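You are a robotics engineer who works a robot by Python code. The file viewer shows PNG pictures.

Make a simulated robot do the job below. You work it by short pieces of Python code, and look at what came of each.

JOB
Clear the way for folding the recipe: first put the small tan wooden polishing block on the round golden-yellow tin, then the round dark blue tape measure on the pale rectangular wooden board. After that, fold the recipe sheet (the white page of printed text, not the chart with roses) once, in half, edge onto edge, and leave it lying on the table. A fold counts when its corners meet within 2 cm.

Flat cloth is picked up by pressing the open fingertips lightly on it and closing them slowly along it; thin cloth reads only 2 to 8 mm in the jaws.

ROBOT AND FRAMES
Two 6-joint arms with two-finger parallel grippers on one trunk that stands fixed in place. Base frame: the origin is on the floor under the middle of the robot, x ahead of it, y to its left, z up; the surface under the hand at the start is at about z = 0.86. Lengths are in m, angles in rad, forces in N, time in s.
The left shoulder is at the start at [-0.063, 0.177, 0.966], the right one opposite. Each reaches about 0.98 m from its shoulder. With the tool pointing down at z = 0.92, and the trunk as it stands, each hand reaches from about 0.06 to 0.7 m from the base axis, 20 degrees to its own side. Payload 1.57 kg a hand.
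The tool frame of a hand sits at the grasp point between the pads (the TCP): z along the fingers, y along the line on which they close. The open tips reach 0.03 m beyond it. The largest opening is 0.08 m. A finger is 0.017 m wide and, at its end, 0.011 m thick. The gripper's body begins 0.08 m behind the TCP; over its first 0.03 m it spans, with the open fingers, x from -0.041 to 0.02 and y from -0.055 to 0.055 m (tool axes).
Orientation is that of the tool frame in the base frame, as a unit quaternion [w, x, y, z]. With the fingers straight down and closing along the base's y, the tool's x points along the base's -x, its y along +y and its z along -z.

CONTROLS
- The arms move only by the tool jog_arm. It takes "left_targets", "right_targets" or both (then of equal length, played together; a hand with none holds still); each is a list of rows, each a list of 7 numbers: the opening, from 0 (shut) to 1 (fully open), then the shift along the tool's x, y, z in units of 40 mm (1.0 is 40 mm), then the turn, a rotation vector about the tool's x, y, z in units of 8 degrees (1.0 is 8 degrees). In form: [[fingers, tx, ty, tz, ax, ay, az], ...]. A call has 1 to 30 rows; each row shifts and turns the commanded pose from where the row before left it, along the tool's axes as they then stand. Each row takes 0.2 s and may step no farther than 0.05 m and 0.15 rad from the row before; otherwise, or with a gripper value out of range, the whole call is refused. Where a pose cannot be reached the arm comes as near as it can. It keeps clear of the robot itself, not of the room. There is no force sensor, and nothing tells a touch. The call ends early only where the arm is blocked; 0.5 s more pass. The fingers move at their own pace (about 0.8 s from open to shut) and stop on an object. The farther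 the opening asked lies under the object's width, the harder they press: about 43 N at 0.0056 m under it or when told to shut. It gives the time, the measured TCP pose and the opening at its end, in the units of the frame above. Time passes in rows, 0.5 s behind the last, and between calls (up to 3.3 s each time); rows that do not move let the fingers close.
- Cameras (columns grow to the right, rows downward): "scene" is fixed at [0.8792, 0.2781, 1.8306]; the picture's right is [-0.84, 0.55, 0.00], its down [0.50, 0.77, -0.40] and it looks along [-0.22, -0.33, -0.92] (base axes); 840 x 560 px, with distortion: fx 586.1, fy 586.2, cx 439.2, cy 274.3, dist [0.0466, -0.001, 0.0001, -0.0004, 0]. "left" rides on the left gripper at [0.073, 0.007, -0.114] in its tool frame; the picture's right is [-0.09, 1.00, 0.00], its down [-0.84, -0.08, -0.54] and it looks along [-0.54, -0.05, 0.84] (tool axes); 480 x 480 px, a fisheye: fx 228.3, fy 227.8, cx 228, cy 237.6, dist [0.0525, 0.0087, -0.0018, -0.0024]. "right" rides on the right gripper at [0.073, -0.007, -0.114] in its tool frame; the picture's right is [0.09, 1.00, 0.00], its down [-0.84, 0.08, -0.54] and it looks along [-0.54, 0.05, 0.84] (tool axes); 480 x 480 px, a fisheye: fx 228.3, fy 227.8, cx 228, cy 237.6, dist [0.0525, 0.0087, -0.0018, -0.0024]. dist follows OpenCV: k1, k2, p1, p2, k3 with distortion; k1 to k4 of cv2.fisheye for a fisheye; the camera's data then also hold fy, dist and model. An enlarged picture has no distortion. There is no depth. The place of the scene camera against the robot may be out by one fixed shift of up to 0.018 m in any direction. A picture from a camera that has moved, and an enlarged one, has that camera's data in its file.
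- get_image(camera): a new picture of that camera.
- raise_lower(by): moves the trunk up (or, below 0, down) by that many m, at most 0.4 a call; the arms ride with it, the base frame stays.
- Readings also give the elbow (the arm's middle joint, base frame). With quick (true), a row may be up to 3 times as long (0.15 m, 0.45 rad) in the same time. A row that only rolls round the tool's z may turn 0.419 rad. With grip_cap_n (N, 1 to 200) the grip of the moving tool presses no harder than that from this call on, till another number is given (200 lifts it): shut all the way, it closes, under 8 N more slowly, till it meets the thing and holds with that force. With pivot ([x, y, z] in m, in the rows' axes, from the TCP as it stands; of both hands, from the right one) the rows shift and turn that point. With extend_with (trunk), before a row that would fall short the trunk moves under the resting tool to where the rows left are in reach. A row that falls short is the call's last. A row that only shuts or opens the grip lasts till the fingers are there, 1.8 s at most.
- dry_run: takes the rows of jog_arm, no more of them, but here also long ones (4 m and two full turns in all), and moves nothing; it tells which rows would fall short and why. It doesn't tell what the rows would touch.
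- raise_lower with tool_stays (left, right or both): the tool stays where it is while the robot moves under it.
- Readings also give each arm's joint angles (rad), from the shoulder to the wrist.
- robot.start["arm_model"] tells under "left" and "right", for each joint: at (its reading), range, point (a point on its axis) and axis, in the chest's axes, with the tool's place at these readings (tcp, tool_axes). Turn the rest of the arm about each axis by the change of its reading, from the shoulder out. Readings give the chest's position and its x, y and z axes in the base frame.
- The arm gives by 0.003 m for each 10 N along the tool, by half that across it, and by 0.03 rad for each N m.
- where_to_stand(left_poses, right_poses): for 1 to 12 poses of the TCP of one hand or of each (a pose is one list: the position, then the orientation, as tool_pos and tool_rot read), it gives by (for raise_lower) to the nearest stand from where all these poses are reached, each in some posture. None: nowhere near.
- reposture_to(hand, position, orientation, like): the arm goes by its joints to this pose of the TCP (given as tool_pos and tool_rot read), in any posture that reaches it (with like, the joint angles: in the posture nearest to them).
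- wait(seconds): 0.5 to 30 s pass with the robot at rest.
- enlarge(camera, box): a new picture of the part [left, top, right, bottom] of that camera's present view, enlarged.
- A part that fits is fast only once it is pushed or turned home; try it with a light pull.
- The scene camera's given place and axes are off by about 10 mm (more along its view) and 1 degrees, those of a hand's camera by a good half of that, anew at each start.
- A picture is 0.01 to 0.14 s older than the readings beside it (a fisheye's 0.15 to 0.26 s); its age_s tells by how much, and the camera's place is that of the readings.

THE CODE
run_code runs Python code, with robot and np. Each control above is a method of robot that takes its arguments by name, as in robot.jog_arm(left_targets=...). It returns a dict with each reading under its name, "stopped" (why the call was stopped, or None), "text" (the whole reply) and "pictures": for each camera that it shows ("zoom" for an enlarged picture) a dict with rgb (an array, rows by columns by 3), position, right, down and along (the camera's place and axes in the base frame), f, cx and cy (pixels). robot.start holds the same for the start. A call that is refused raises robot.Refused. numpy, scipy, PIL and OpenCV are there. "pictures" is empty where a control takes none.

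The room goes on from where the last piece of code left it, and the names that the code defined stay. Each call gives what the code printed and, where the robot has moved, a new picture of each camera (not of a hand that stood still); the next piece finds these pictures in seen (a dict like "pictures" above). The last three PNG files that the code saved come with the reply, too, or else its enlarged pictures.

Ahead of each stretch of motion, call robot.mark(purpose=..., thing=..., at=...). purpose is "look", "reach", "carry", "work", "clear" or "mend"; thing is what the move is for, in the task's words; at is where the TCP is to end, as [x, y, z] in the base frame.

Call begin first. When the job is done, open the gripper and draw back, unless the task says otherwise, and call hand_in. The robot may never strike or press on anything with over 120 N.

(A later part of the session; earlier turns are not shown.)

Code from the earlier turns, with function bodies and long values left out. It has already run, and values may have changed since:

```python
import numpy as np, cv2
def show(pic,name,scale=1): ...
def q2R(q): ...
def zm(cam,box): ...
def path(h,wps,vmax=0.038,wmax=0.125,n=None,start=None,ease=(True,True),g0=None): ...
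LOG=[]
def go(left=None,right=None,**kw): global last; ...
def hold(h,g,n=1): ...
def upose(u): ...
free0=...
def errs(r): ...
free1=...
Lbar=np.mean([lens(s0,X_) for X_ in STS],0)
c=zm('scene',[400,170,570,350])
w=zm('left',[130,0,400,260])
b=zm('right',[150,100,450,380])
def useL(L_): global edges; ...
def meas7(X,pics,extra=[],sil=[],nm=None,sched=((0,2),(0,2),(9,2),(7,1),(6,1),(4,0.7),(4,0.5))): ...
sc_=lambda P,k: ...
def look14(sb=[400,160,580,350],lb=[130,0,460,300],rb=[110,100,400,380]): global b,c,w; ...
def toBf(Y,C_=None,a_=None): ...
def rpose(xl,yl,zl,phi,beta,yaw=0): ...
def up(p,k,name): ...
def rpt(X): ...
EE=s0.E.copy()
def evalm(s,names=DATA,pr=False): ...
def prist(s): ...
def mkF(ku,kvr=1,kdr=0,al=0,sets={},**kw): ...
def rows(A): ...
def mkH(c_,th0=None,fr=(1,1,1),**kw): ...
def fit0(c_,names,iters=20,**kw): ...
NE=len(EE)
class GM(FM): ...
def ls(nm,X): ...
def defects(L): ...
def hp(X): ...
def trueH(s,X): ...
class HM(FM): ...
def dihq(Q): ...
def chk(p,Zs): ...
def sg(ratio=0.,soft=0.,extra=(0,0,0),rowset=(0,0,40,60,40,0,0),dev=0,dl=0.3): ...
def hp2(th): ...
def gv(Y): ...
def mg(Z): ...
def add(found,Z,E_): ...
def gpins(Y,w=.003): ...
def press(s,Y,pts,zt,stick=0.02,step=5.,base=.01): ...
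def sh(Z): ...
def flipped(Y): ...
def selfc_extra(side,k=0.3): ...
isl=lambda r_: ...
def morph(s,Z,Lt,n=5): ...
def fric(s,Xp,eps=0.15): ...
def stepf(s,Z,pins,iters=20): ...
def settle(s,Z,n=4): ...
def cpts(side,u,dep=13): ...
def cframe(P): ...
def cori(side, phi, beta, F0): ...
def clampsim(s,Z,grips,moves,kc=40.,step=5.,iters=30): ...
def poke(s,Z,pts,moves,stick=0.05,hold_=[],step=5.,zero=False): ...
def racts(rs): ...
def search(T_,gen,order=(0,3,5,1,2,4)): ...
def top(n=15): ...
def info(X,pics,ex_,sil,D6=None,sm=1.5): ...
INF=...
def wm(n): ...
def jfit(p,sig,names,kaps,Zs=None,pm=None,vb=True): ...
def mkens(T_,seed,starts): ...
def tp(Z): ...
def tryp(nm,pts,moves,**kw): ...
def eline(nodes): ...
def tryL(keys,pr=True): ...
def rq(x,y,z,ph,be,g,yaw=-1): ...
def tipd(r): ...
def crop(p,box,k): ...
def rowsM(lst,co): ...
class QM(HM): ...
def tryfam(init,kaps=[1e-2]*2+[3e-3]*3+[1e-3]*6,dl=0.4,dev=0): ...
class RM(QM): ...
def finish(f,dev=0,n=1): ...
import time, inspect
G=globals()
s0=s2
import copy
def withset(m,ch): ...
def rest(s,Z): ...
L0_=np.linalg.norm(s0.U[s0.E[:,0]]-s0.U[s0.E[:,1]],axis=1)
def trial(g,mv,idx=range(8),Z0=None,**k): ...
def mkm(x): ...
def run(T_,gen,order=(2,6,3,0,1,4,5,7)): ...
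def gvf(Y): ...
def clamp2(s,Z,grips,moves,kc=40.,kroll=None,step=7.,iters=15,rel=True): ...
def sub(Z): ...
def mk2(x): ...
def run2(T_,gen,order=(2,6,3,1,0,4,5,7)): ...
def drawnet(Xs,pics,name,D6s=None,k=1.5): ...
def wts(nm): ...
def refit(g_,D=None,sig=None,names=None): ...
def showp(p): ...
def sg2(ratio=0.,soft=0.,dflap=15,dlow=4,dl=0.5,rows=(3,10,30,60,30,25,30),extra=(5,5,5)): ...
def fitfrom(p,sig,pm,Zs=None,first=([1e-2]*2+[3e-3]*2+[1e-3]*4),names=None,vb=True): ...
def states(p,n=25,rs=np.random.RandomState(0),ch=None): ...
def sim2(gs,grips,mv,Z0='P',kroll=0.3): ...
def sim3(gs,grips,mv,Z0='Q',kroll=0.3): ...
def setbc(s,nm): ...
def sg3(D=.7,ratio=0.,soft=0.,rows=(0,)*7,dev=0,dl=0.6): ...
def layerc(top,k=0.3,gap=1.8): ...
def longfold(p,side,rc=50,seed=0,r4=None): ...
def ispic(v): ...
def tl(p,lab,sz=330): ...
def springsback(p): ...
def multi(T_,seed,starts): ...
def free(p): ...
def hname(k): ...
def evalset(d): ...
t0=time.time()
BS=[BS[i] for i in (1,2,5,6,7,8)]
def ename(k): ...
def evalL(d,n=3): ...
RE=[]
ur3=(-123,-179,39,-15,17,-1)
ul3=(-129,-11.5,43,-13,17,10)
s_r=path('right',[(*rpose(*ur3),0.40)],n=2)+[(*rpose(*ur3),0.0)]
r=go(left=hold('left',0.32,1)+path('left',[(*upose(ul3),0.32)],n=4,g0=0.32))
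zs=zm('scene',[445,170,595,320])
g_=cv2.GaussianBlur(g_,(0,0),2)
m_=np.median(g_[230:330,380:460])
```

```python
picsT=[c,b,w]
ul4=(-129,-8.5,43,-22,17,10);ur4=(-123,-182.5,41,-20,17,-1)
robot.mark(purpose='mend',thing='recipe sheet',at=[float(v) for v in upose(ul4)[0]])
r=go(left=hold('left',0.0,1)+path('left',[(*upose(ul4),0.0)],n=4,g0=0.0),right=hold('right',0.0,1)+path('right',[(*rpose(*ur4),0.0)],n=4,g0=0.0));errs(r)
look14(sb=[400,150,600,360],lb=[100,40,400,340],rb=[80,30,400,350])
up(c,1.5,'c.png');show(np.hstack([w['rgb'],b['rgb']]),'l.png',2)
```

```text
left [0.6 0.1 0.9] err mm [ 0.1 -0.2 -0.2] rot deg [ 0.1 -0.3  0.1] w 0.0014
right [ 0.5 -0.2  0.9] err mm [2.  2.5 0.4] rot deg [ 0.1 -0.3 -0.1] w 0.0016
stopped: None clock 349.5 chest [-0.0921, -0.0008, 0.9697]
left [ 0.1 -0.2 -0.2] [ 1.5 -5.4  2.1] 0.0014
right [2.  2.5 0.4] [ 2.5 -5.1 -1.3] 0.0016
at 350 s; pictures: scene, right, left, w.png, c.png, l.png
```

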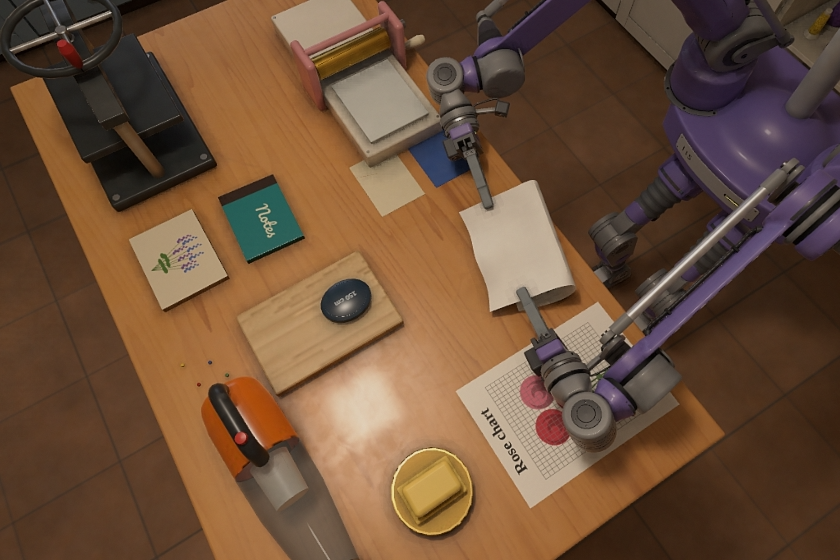

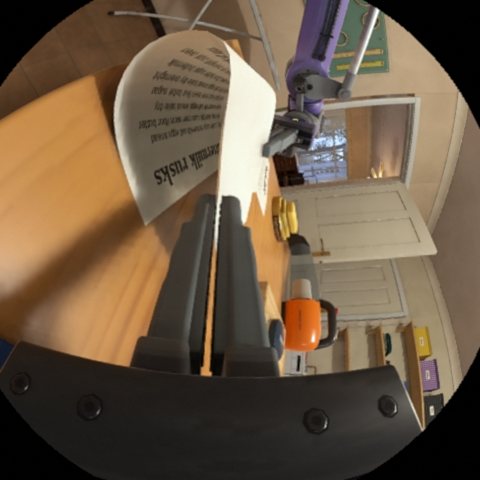

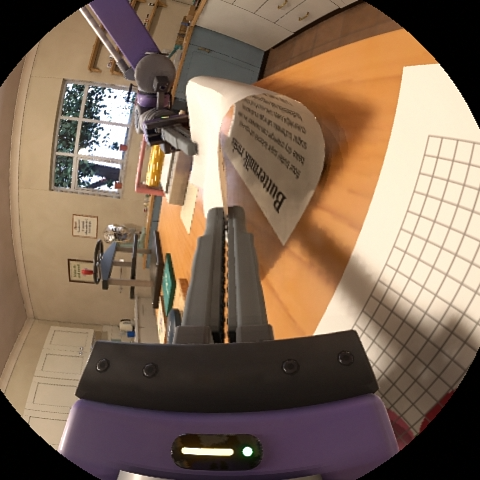

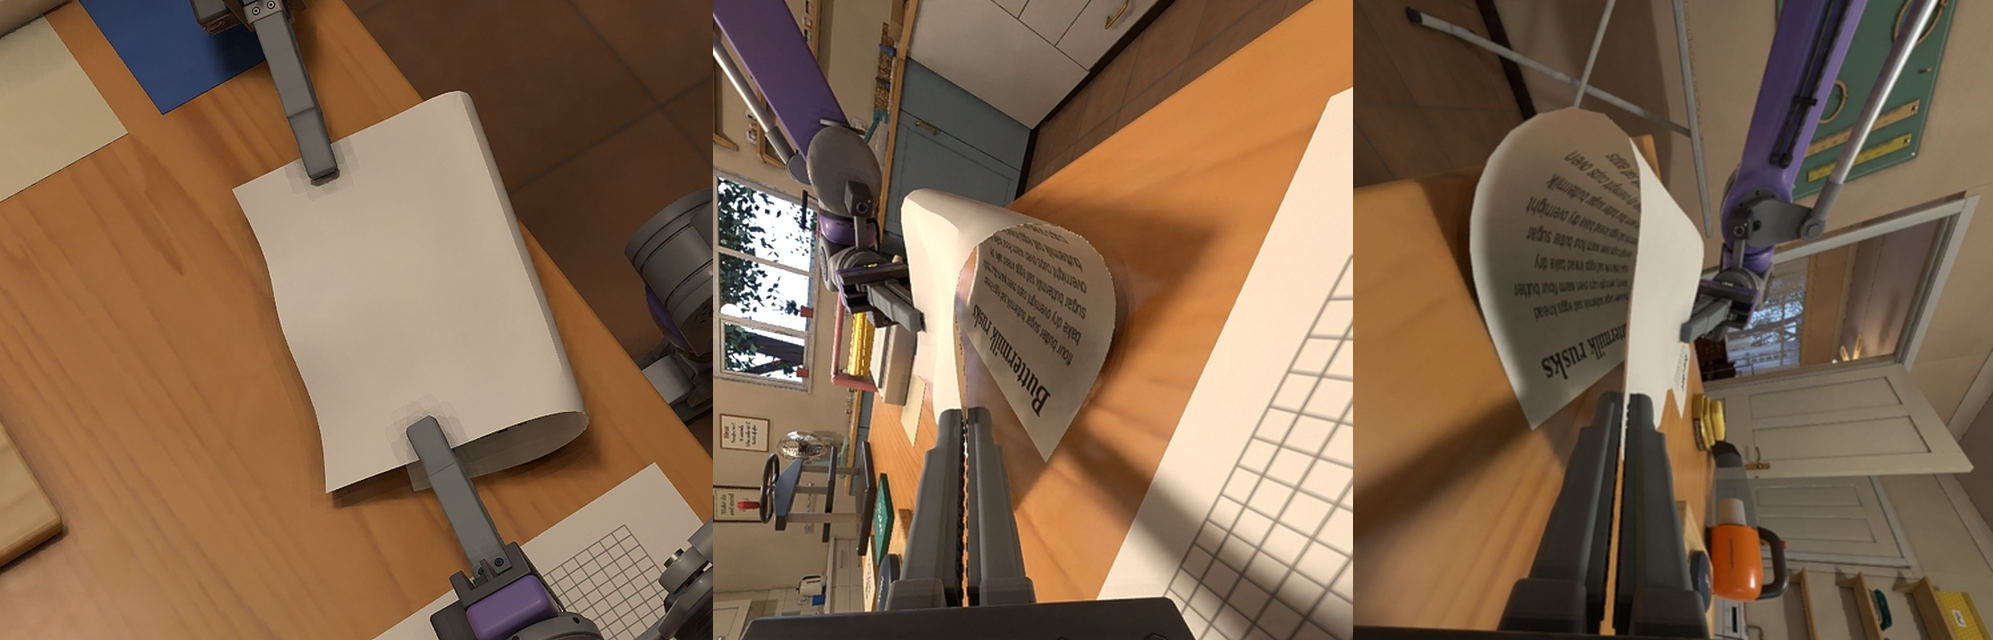

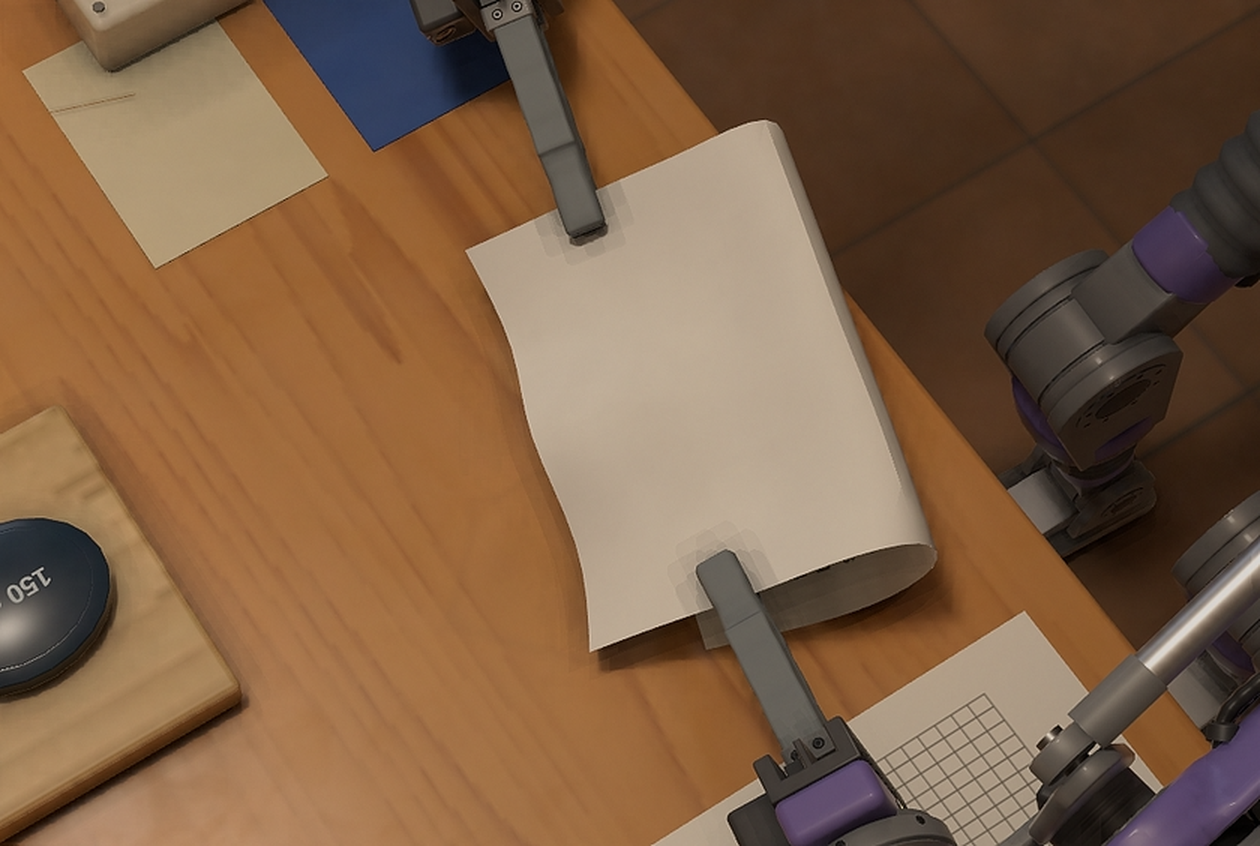

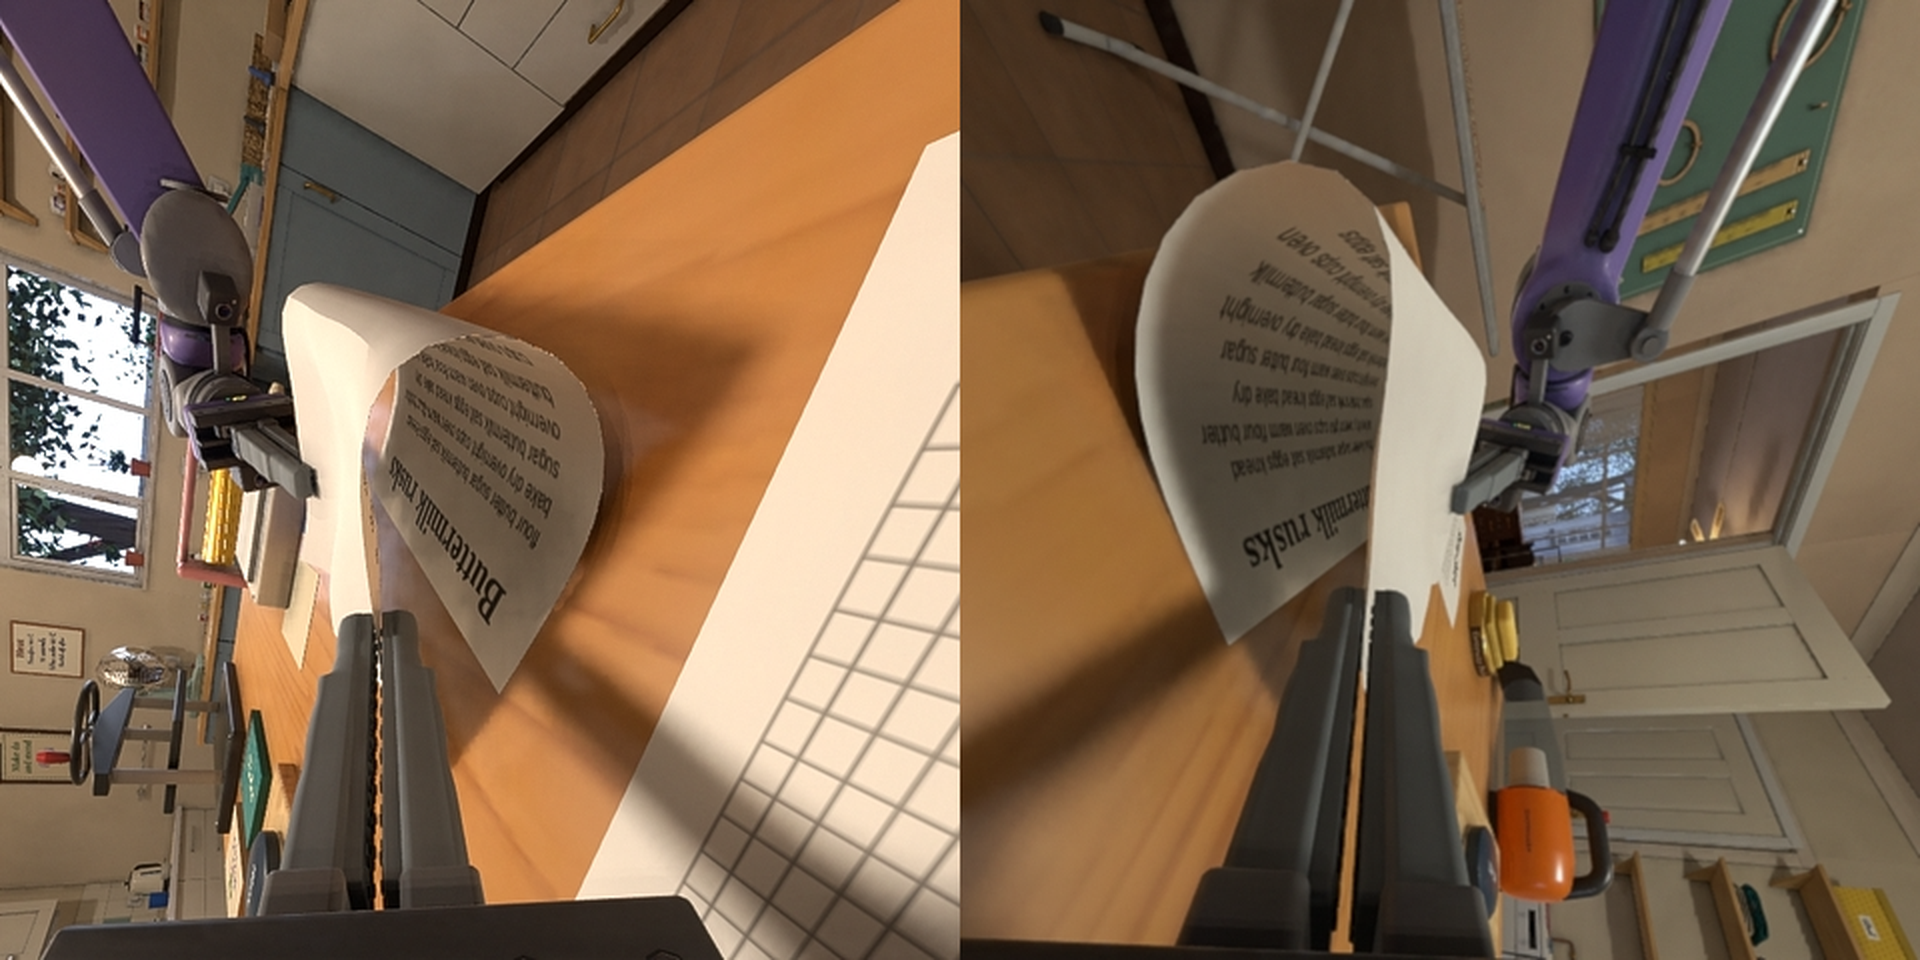

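```python
ex_=[(0,np.array([[297,210],[297,0],[0,0.]]),sc_([(466,250),(589,653),(707,649)],1.5),3),
(1,np.array([[0,210.]]),sc_([(1229-960,645)],2),2),
(2,np.array([[0,0.],[0,210]]),sc_([(500,693),(383,478)],2),1.5)]
R_=lambda l:sc_([(a-960,b_) for a,b_ in l],2)
sil=[(1,'R',R_([(1200,595),(1165,505),(1142,420),(1135,335),(1148,270),(1175,220),(1215,180),(1290,161),(1335,171),(1378,206),(1392,260),(1388,350),(1378,440),(1369,530)]),1.),
(2,'L',sc_([(540,630),(580,560),(603,480),(598,415),(570,370),(540,345),(480,335),(435,344),(395,370),(369,408),(361,470),(368,560)],2),1.),
(0,'N',sc_([(485,287),(505,335),(517,380),(530,430),(548,475),(570,530),(584,580)],1.5),1.5),
(0,'L',sc_([(640,635),(695,615),(770,588),(830,564),(890,546),(800,626),(870,606)],1.5),1.5),
(0,'R',sc_([(510,229),(550,212),(610,184),(670,157),(730,128)],1.5),1.5)]
Yg=np.zeros((9,5,3));pro=[(-122,3),(-159,1),(-194,8),(-215,38),(-204,73),(-170,66),(-138,52),(-104,38),(-70,27)]
for i,(x_,z_) in enumerate(pro):
    for j in range(5): Yg[i,j]=(x_,9-52*j*(1 if i<5 else 0.985),z_)
Yg[8,:,2]+=[0,-10,5,-10,3];Yg[5,:,2]+=[2,0,-6,-6,2]
useL(Lbar); X,D6,M=meas7(toBf(Yg.reshape(-1,3)),[c,b,w],ex_,sil,sched=((0,2),(0,2),(0,1),(0,1),(9,1),(6,1),(4,1))); useL(None); YU=rpt(X);print(D6);print(X[[10,14,15,19,20,24]],X.mean(0))
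INF['U']=info(X,[c,b,w],ex_,sil,D6);picsU_=[c,b,w]
```

```text
[69] [10.4  0.2  0.4  1.3  2.6  1.   2.7  1.1  0.6 14.5  0.1  0.3 13. ]
[[ 6.  3.  2.  1.  1.]
 [ 8.  1.  1.  2.  1.]
 [15. 12.  9.  9. 10.]
 [46. 43. 41. 40. 41.]
 [79. 77. 76. 76. 77.]
 [71. 72. 65. 61. 65.]
 [49. 50. 57. 61. 52.]
 [31. 48. 34. 50. 39.]
 [35. 19. 36. 22. 43.]]
[[-122.   10.    6. -126.  -94.    2. -127. -198.    1.]
 [-159.   11.    8. -162.  -93.    1. -163. -198.    1.]
 [-195.   12.   15. -198.  -93.    9. -199. -198.   10.]
 [-215.   11.   46. -217.  -94.   41. -219. -199.   41.]
 [-200.   10.   79. -206.  -94.   76. -206. -199.   77.]
 [-166.    8.   71. -173.  -94.   65. -171. -198.   65.]
 [-135.    6.   49. -136.  -95.   57. -136. -197.   52.]
 [-104.    4.   31. -106.  -95.   34. -102. -195.   39.]
 [ -67.    9.   35.  -70.  -88.   36.  -67. -185.   43.]]
 v1[15 19  9 10] v2[38 47 48 41] v3[55 49 53 52] v4[86 79 88 95] v5[ 27  19 -13 -20] v6[-7 -9 39 -3] v7[-13  16 -22  32] other 77
B-C [55. -1. 29.] 62.1 A-D [60. 13. 42.] 74.5
[[-0.1  0.   0.  -0.  -0.1  0. ]
 [-0.2 -0.1 -2.8 -1.4  3.4  0.9]
 [ 5.2  9.6  4.7  2.  -0.3  3.1]]
[[ 511.3   79.9  874.6]
 [ 443.2 -118.2  869.4]
 [ 491.4   85.2  905.2]
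 [ 424.  -113.4  900.9]
 [ 505.3   79.7  938.3]
 [ 436.4 -116.9  936.5]] [517.9 -32.7 895.9]
at 350 s; pictures: none, as the robot has not moved
```

```python
ts=[]
for k in ['K0','K1','K2','K3','K4','KH','K5','K6']:
    p=[q for q in G[k] if q.get('cam')=='scene'][0];ts.append(tl(p,k,490))
show(np.vstack([np.hstack(ts[:4]),np.hstack(ts[4:])]),'c.png')
for i in range(105,115):
    r_=LOG[i];tl_=np.array(r_['left_tool_pos'])+q2R(r_['left_tool_rot'])[:,2]*0.022;tr_=np.array(r_['right_tool_pos'])+q2R(r_['right_tool_rot'])[:,2]*0.022;print(i,round(np.linalg.norm(tl_-tr_)*1000,1),r_['left_width'],r_['right_width'])
```

```text
105 181.3 0.0269 0.0265
106 180.4 0.0015 0.0017
107 187.6 0.0015 0.0017
108 189.1 0.0015 0.0018
109 189.2 0.0015 0.0018
110 185.6 0.0015 0.0015
111 187.9 0.0015 0.0015
112 183.4 0.0015 0.0015
113 182.7 0.0015 0.0015
114 179.9 0.0355 0.0339
at 350 s; pictures: c.png
```

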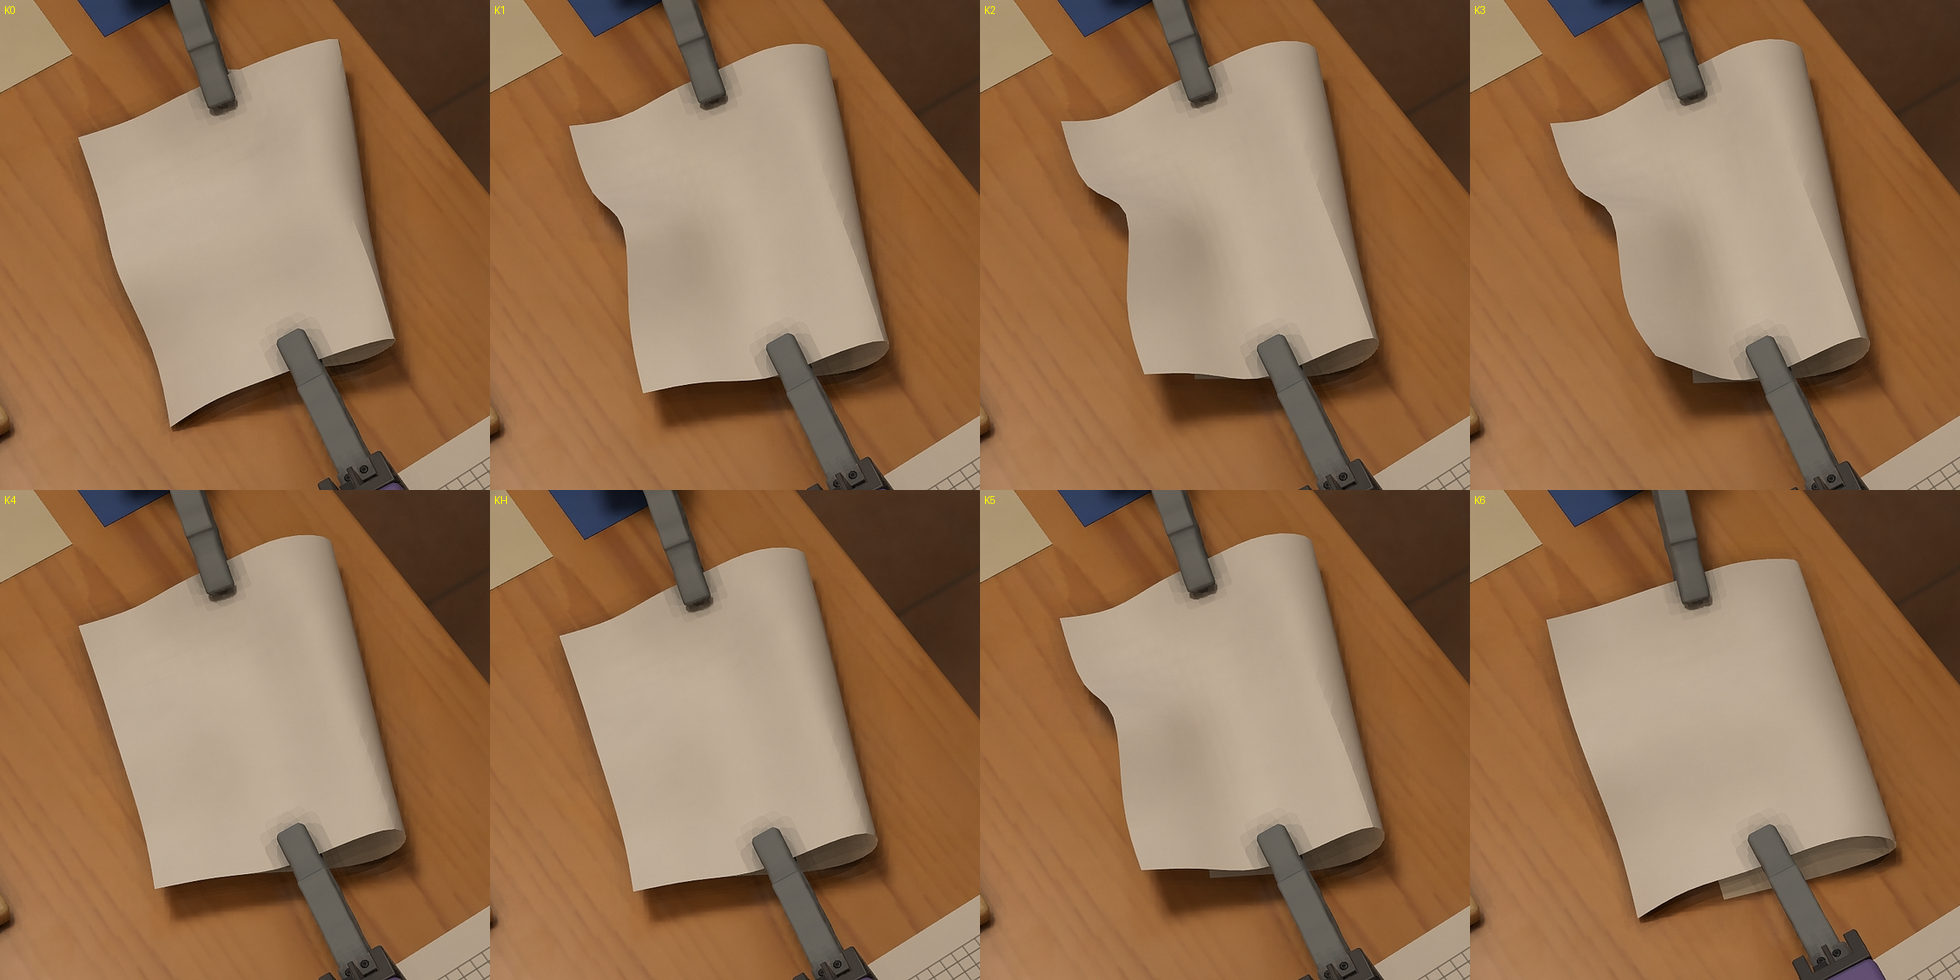

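```python
f1=free1;print({k:(v.get('cam'),v['rgb'].shape) for k,v in f1.items()})
up(f1['c'],1.4,'c.png');show(np.hstack([f1['w']['rgb'],f1['b']['rgb']]),'l.png',2);show(np.hstack([f1['b1']['rgb'],f1['b2']['rgb']]),'r.png',2)
```

```text
{'c': ('scene', (564, 840, 3)), 'b': ('right', (480, 480, 3)), 'b1': ('right', (480, 480, 3)), 'b2': ('right', (480, 480, 3)), 'w': ('left', (480, 480, 3))}
at 350 s; pictures: c.png, l.png, r.png
```

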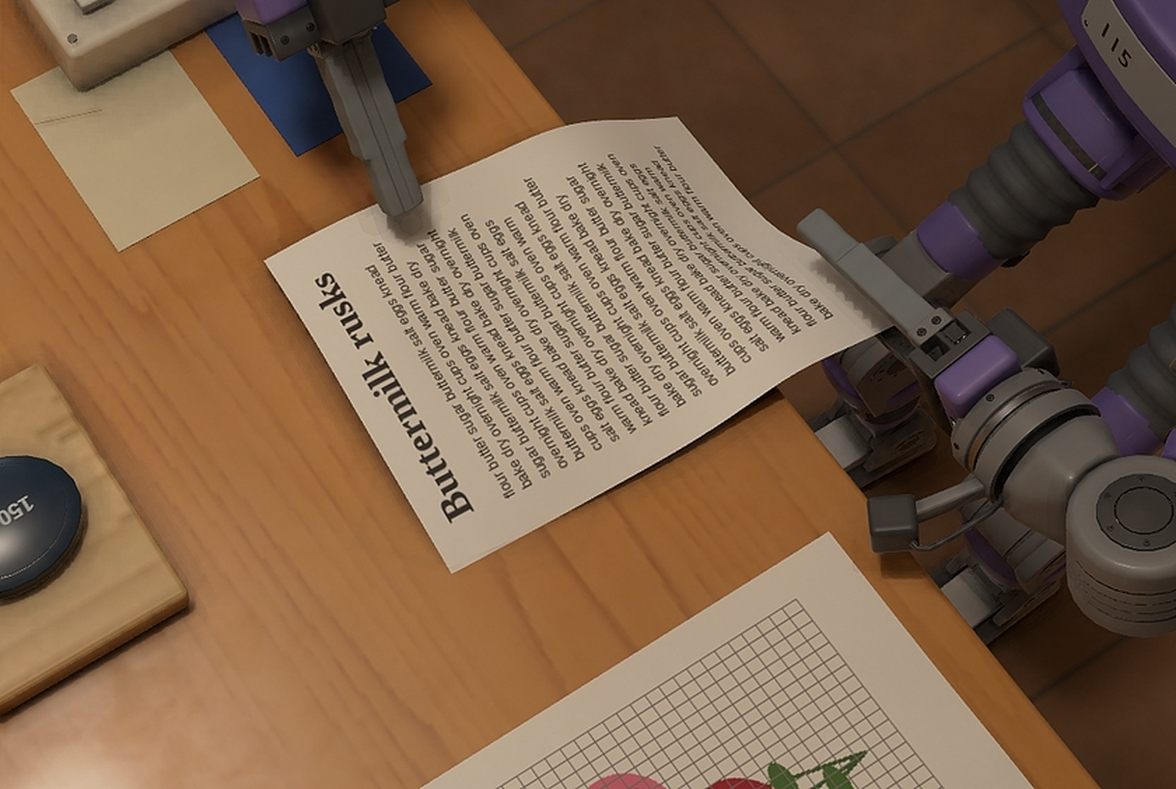

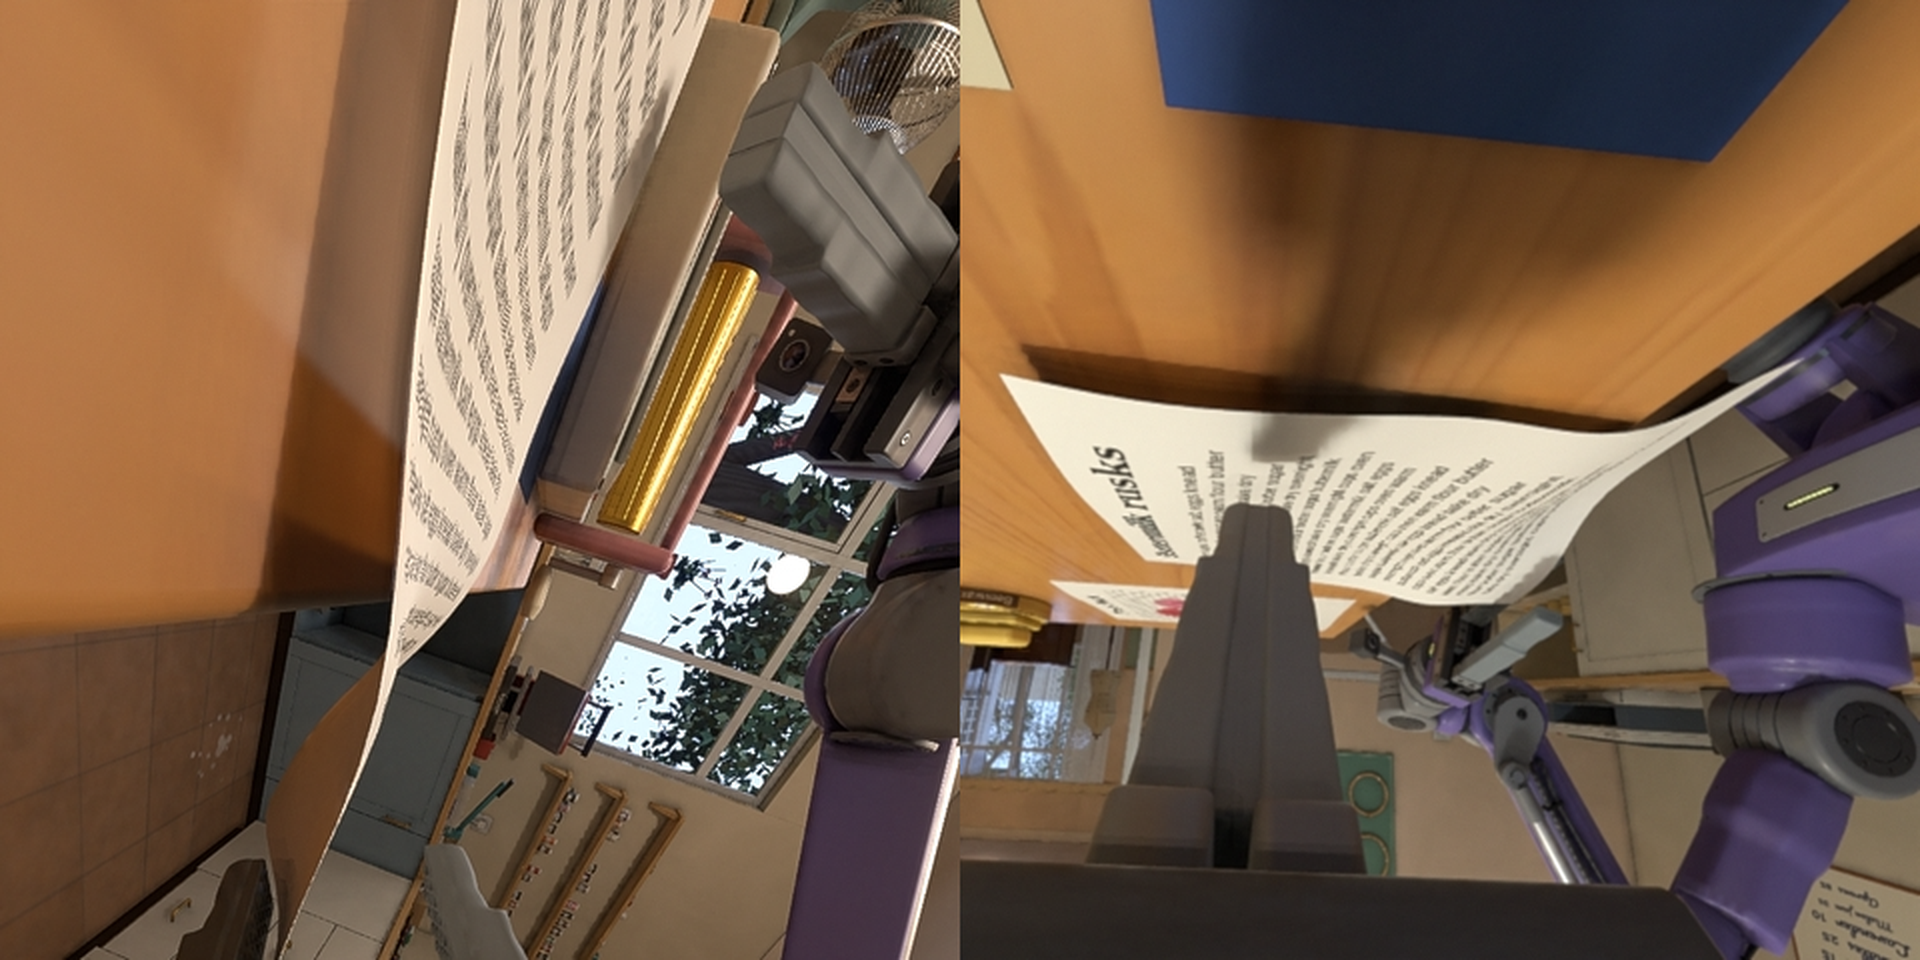

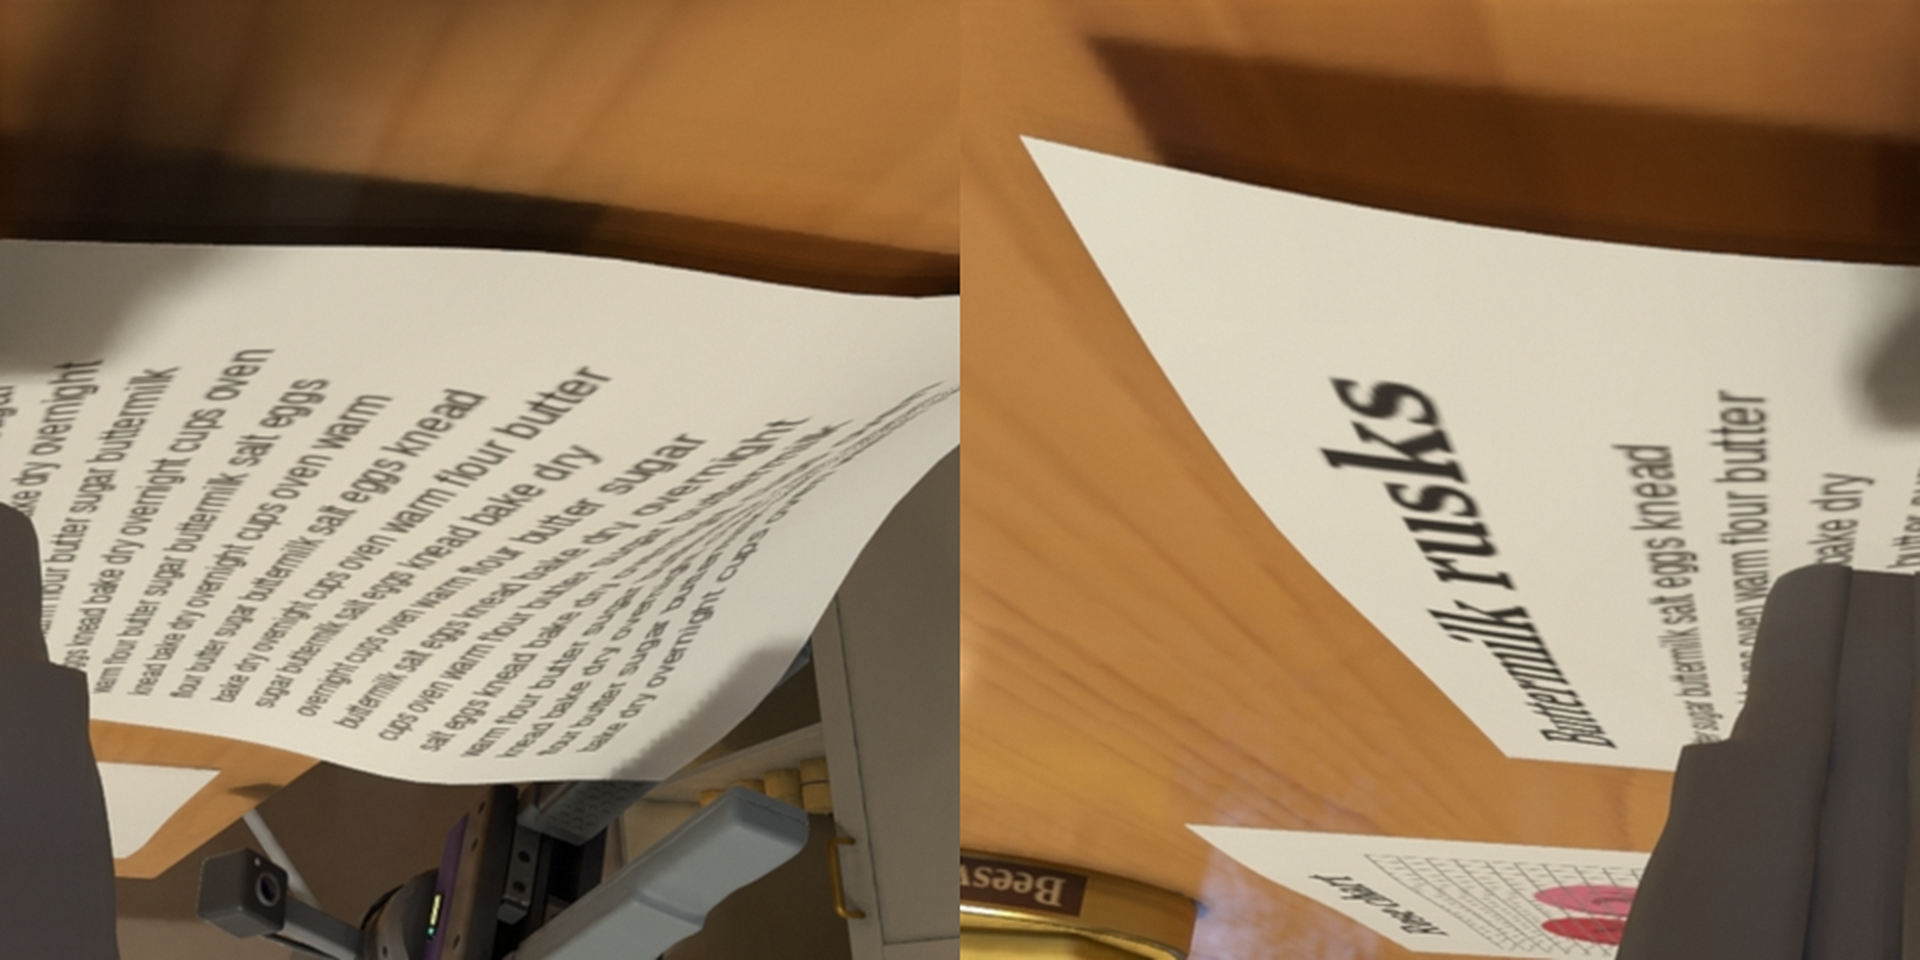

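```python
f1=free0;print({k:(v.get('cam'),v['rgb'].shape) for k,v in f1.items()})
up(f1['c1'],1.6,'c.png');up(f1['c2'],1.6,'r.png');show(np.hstack([f1['w']['rgb'],f1['b1']['rgb']]),'l.png',2)
```

```text
{'c': ('scene', (564, 840, 3)), 'c1': ('scene', (564, 840, 3)), 'c2': ('scene', (564, 840, 3)), 'b': ('right', (480, 480, 3)), 'b1': ('right', (480, 480, 3)), 'w': ('left', (480, 480, 3)), 'w1': ('left', (480, 480, 3))}
at 350 s; pictures: c.png, r.png, l.png
```

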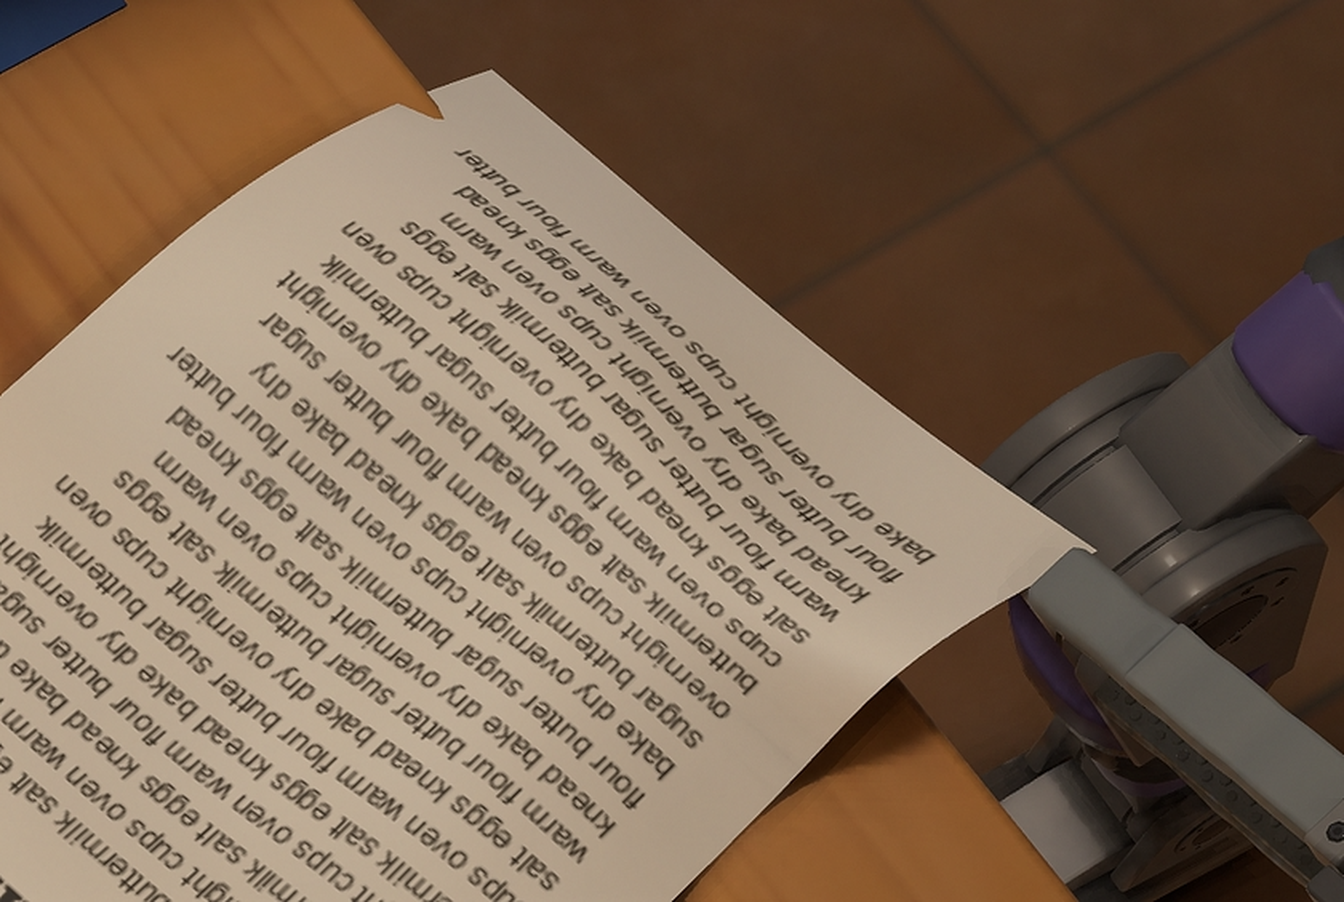

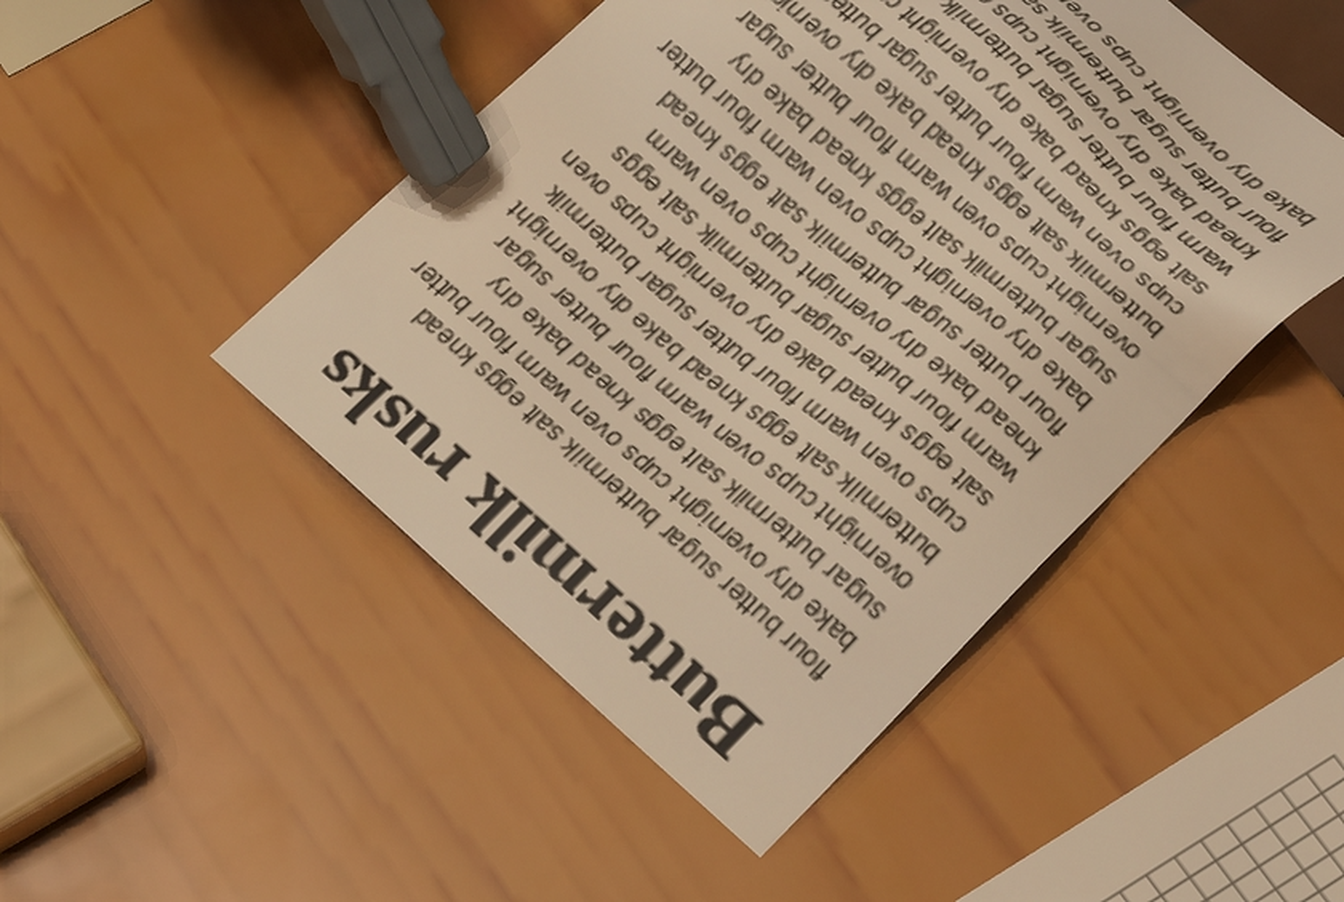

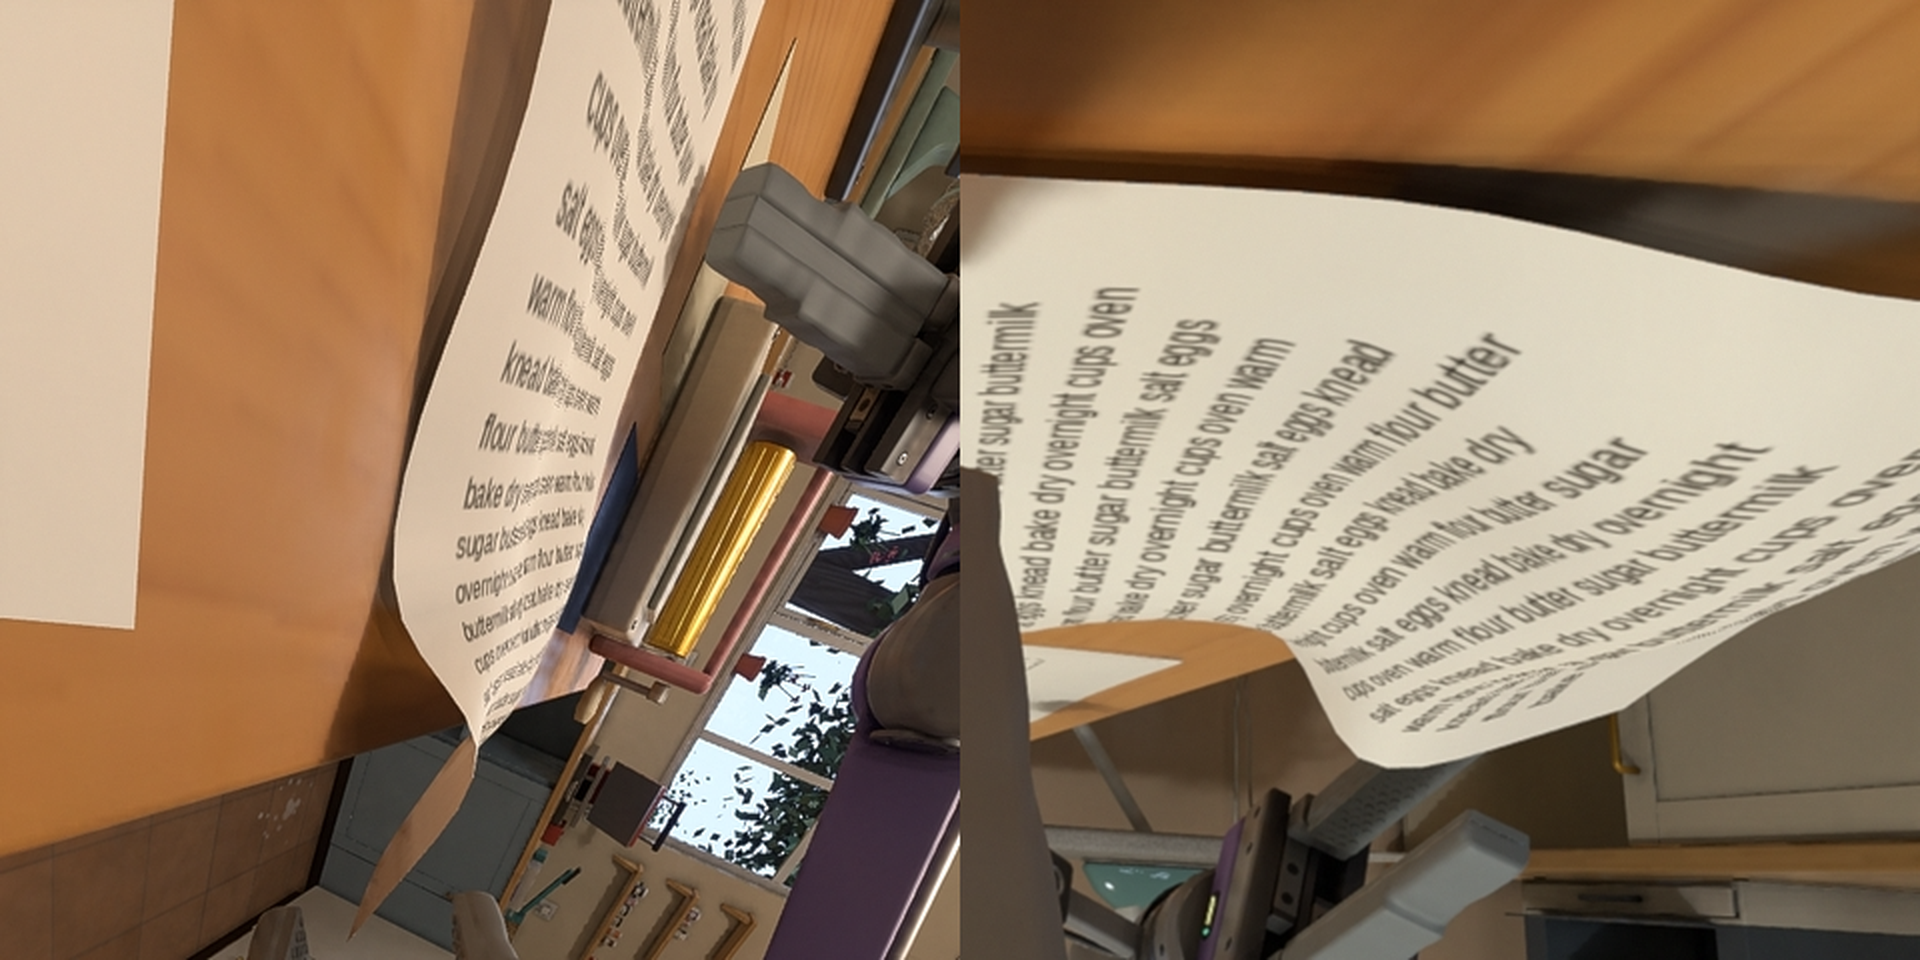

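```python
arr=[k for k,v in G.items() if isinstance(v,np.ndarray) and v.shape==(45,3)]
for k in arr:
    v=G[k];d=np.linalg.norm(v[s0.E[:,0]]-v[s0.E[:,1]],axis=1)-L0_;print(k,'%.1f/%.1f span %.0f'%(d.min(),d.max(),np.linalg.norm(v[0]-v[40])),end='; ')
print([(k,v.shape) for k,v in G.items() if isinstance(v,np.ndarray) and v.shape in((108,),(63,3))])
```

```text
Z -3.6/1.0 span 16; Xb -2.1/1.0 span 288; h2 -3.6/1.3 span 7; X -3.3/1.9 span 62; held -3.4/1.0 span 26; X1 -3.6/0.6 span 293; Xm -3.6/0.7 span 292; X2 -3.6/0.7 span 292; Y -3.3/1.0 span 19; Z0 -3.2/1.1 span 6; Xp -9.3/1.7 span 269; Xg -3.4/0.7 span 15; X0 -5.4/6.1 span 285; Xn -3.5/0.9 span 285; Xi -3.1/1.3 span 294; Xa -2.1/1.1 span 293; Xc -12.2/14.5 span 271; Xc_ -10.1/1.8 span 277; Xd -8.8/1.8 span 281; Xe -8.4/1.8 span 282; Xf -8.5/1.6 span 281; Xr -0.1/0.0 span 13; dX -64.3/-37.1 span 0; XFree5 -10.2/8.3 span 271; Ofree -10.2/8.3 span 271; Onow -11.5/1.9 span 277; Xh -2.8/1.0 span 61; Xo -3.6/0.8 span 290; X1_ -3.8/0.7 span 28; X_ -3.6/0.8 span 290; X3 -3.5/0.9 span 285; X4 -3.6/0.8 span 290; Xi0 -5.2/2.2 span 285; X2_ -3.2/0.9 span 41; X5 -3.4/2.2 span 232; X6 -4.2/5.4 span 199; X7 -3.0/2.5 span 157; Y5 -3.4/2.2 span 232; Y7 -3.0/2.5 span 157; X8 -3.6/0.9 span 8; Y8 -3.6/0.9 span 8; X9 -3.8/1.0 span 20; Y9 -3.8/1.0 span 20; X10 -4.0/1.1 span 20; Y10 -4.0/1.1 span 20; X11 -4.0/1.0 span 19; Y11 -4.0/1.0 span 19; X12 -3.3/0.8 span 17; Y12 -3.3/0.8 span 17; Zm -3.1/1.0 span 18; Z2 -3.6/1.3 span 13; Zg -3.1/1.3 span 66; XP -3.8/1.0 span 10; YP -3.8/0.8 span 32; XB -3.4/0.9 span 17; YB -3.4/0.9 span 17; Z8 -3.4/0.9 span 6; Zf -3.4/1.0 span 35; XK -3.9/0.7 span 70; YK -3.9/0.7 span 70; YO -4.1/0.8 span 44; Z_ -3.4/1.0 span 14; ZII -3.2/1.3 span 36; Zr -3.1/1.3 span 20; YQ -3.1/1.0 span 23; YR -3.2/1.6 span 10; YP2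 -3.6/0.9 span 41; YU -3.3/1.9 span 62; [('d', (108,)), ('X0_', (63, 3)), ('XFm', (63, 3)), ('XF0', (63, 3)), ('XFree', (63, 3)), ('X2i', (63, 3)), ('XT2', (63, 3)), ('d_', (108,)), ('L5', (108,)), ('Lbar', (108,)), ('L0n', (108,)), ('L0e', (108,)), ('L1', (108,)), ('msk', (108,)), ('Lt', (108,)), ('L0_', (108,))]
at 350 s; pictures: none, as the robot has not moved
```

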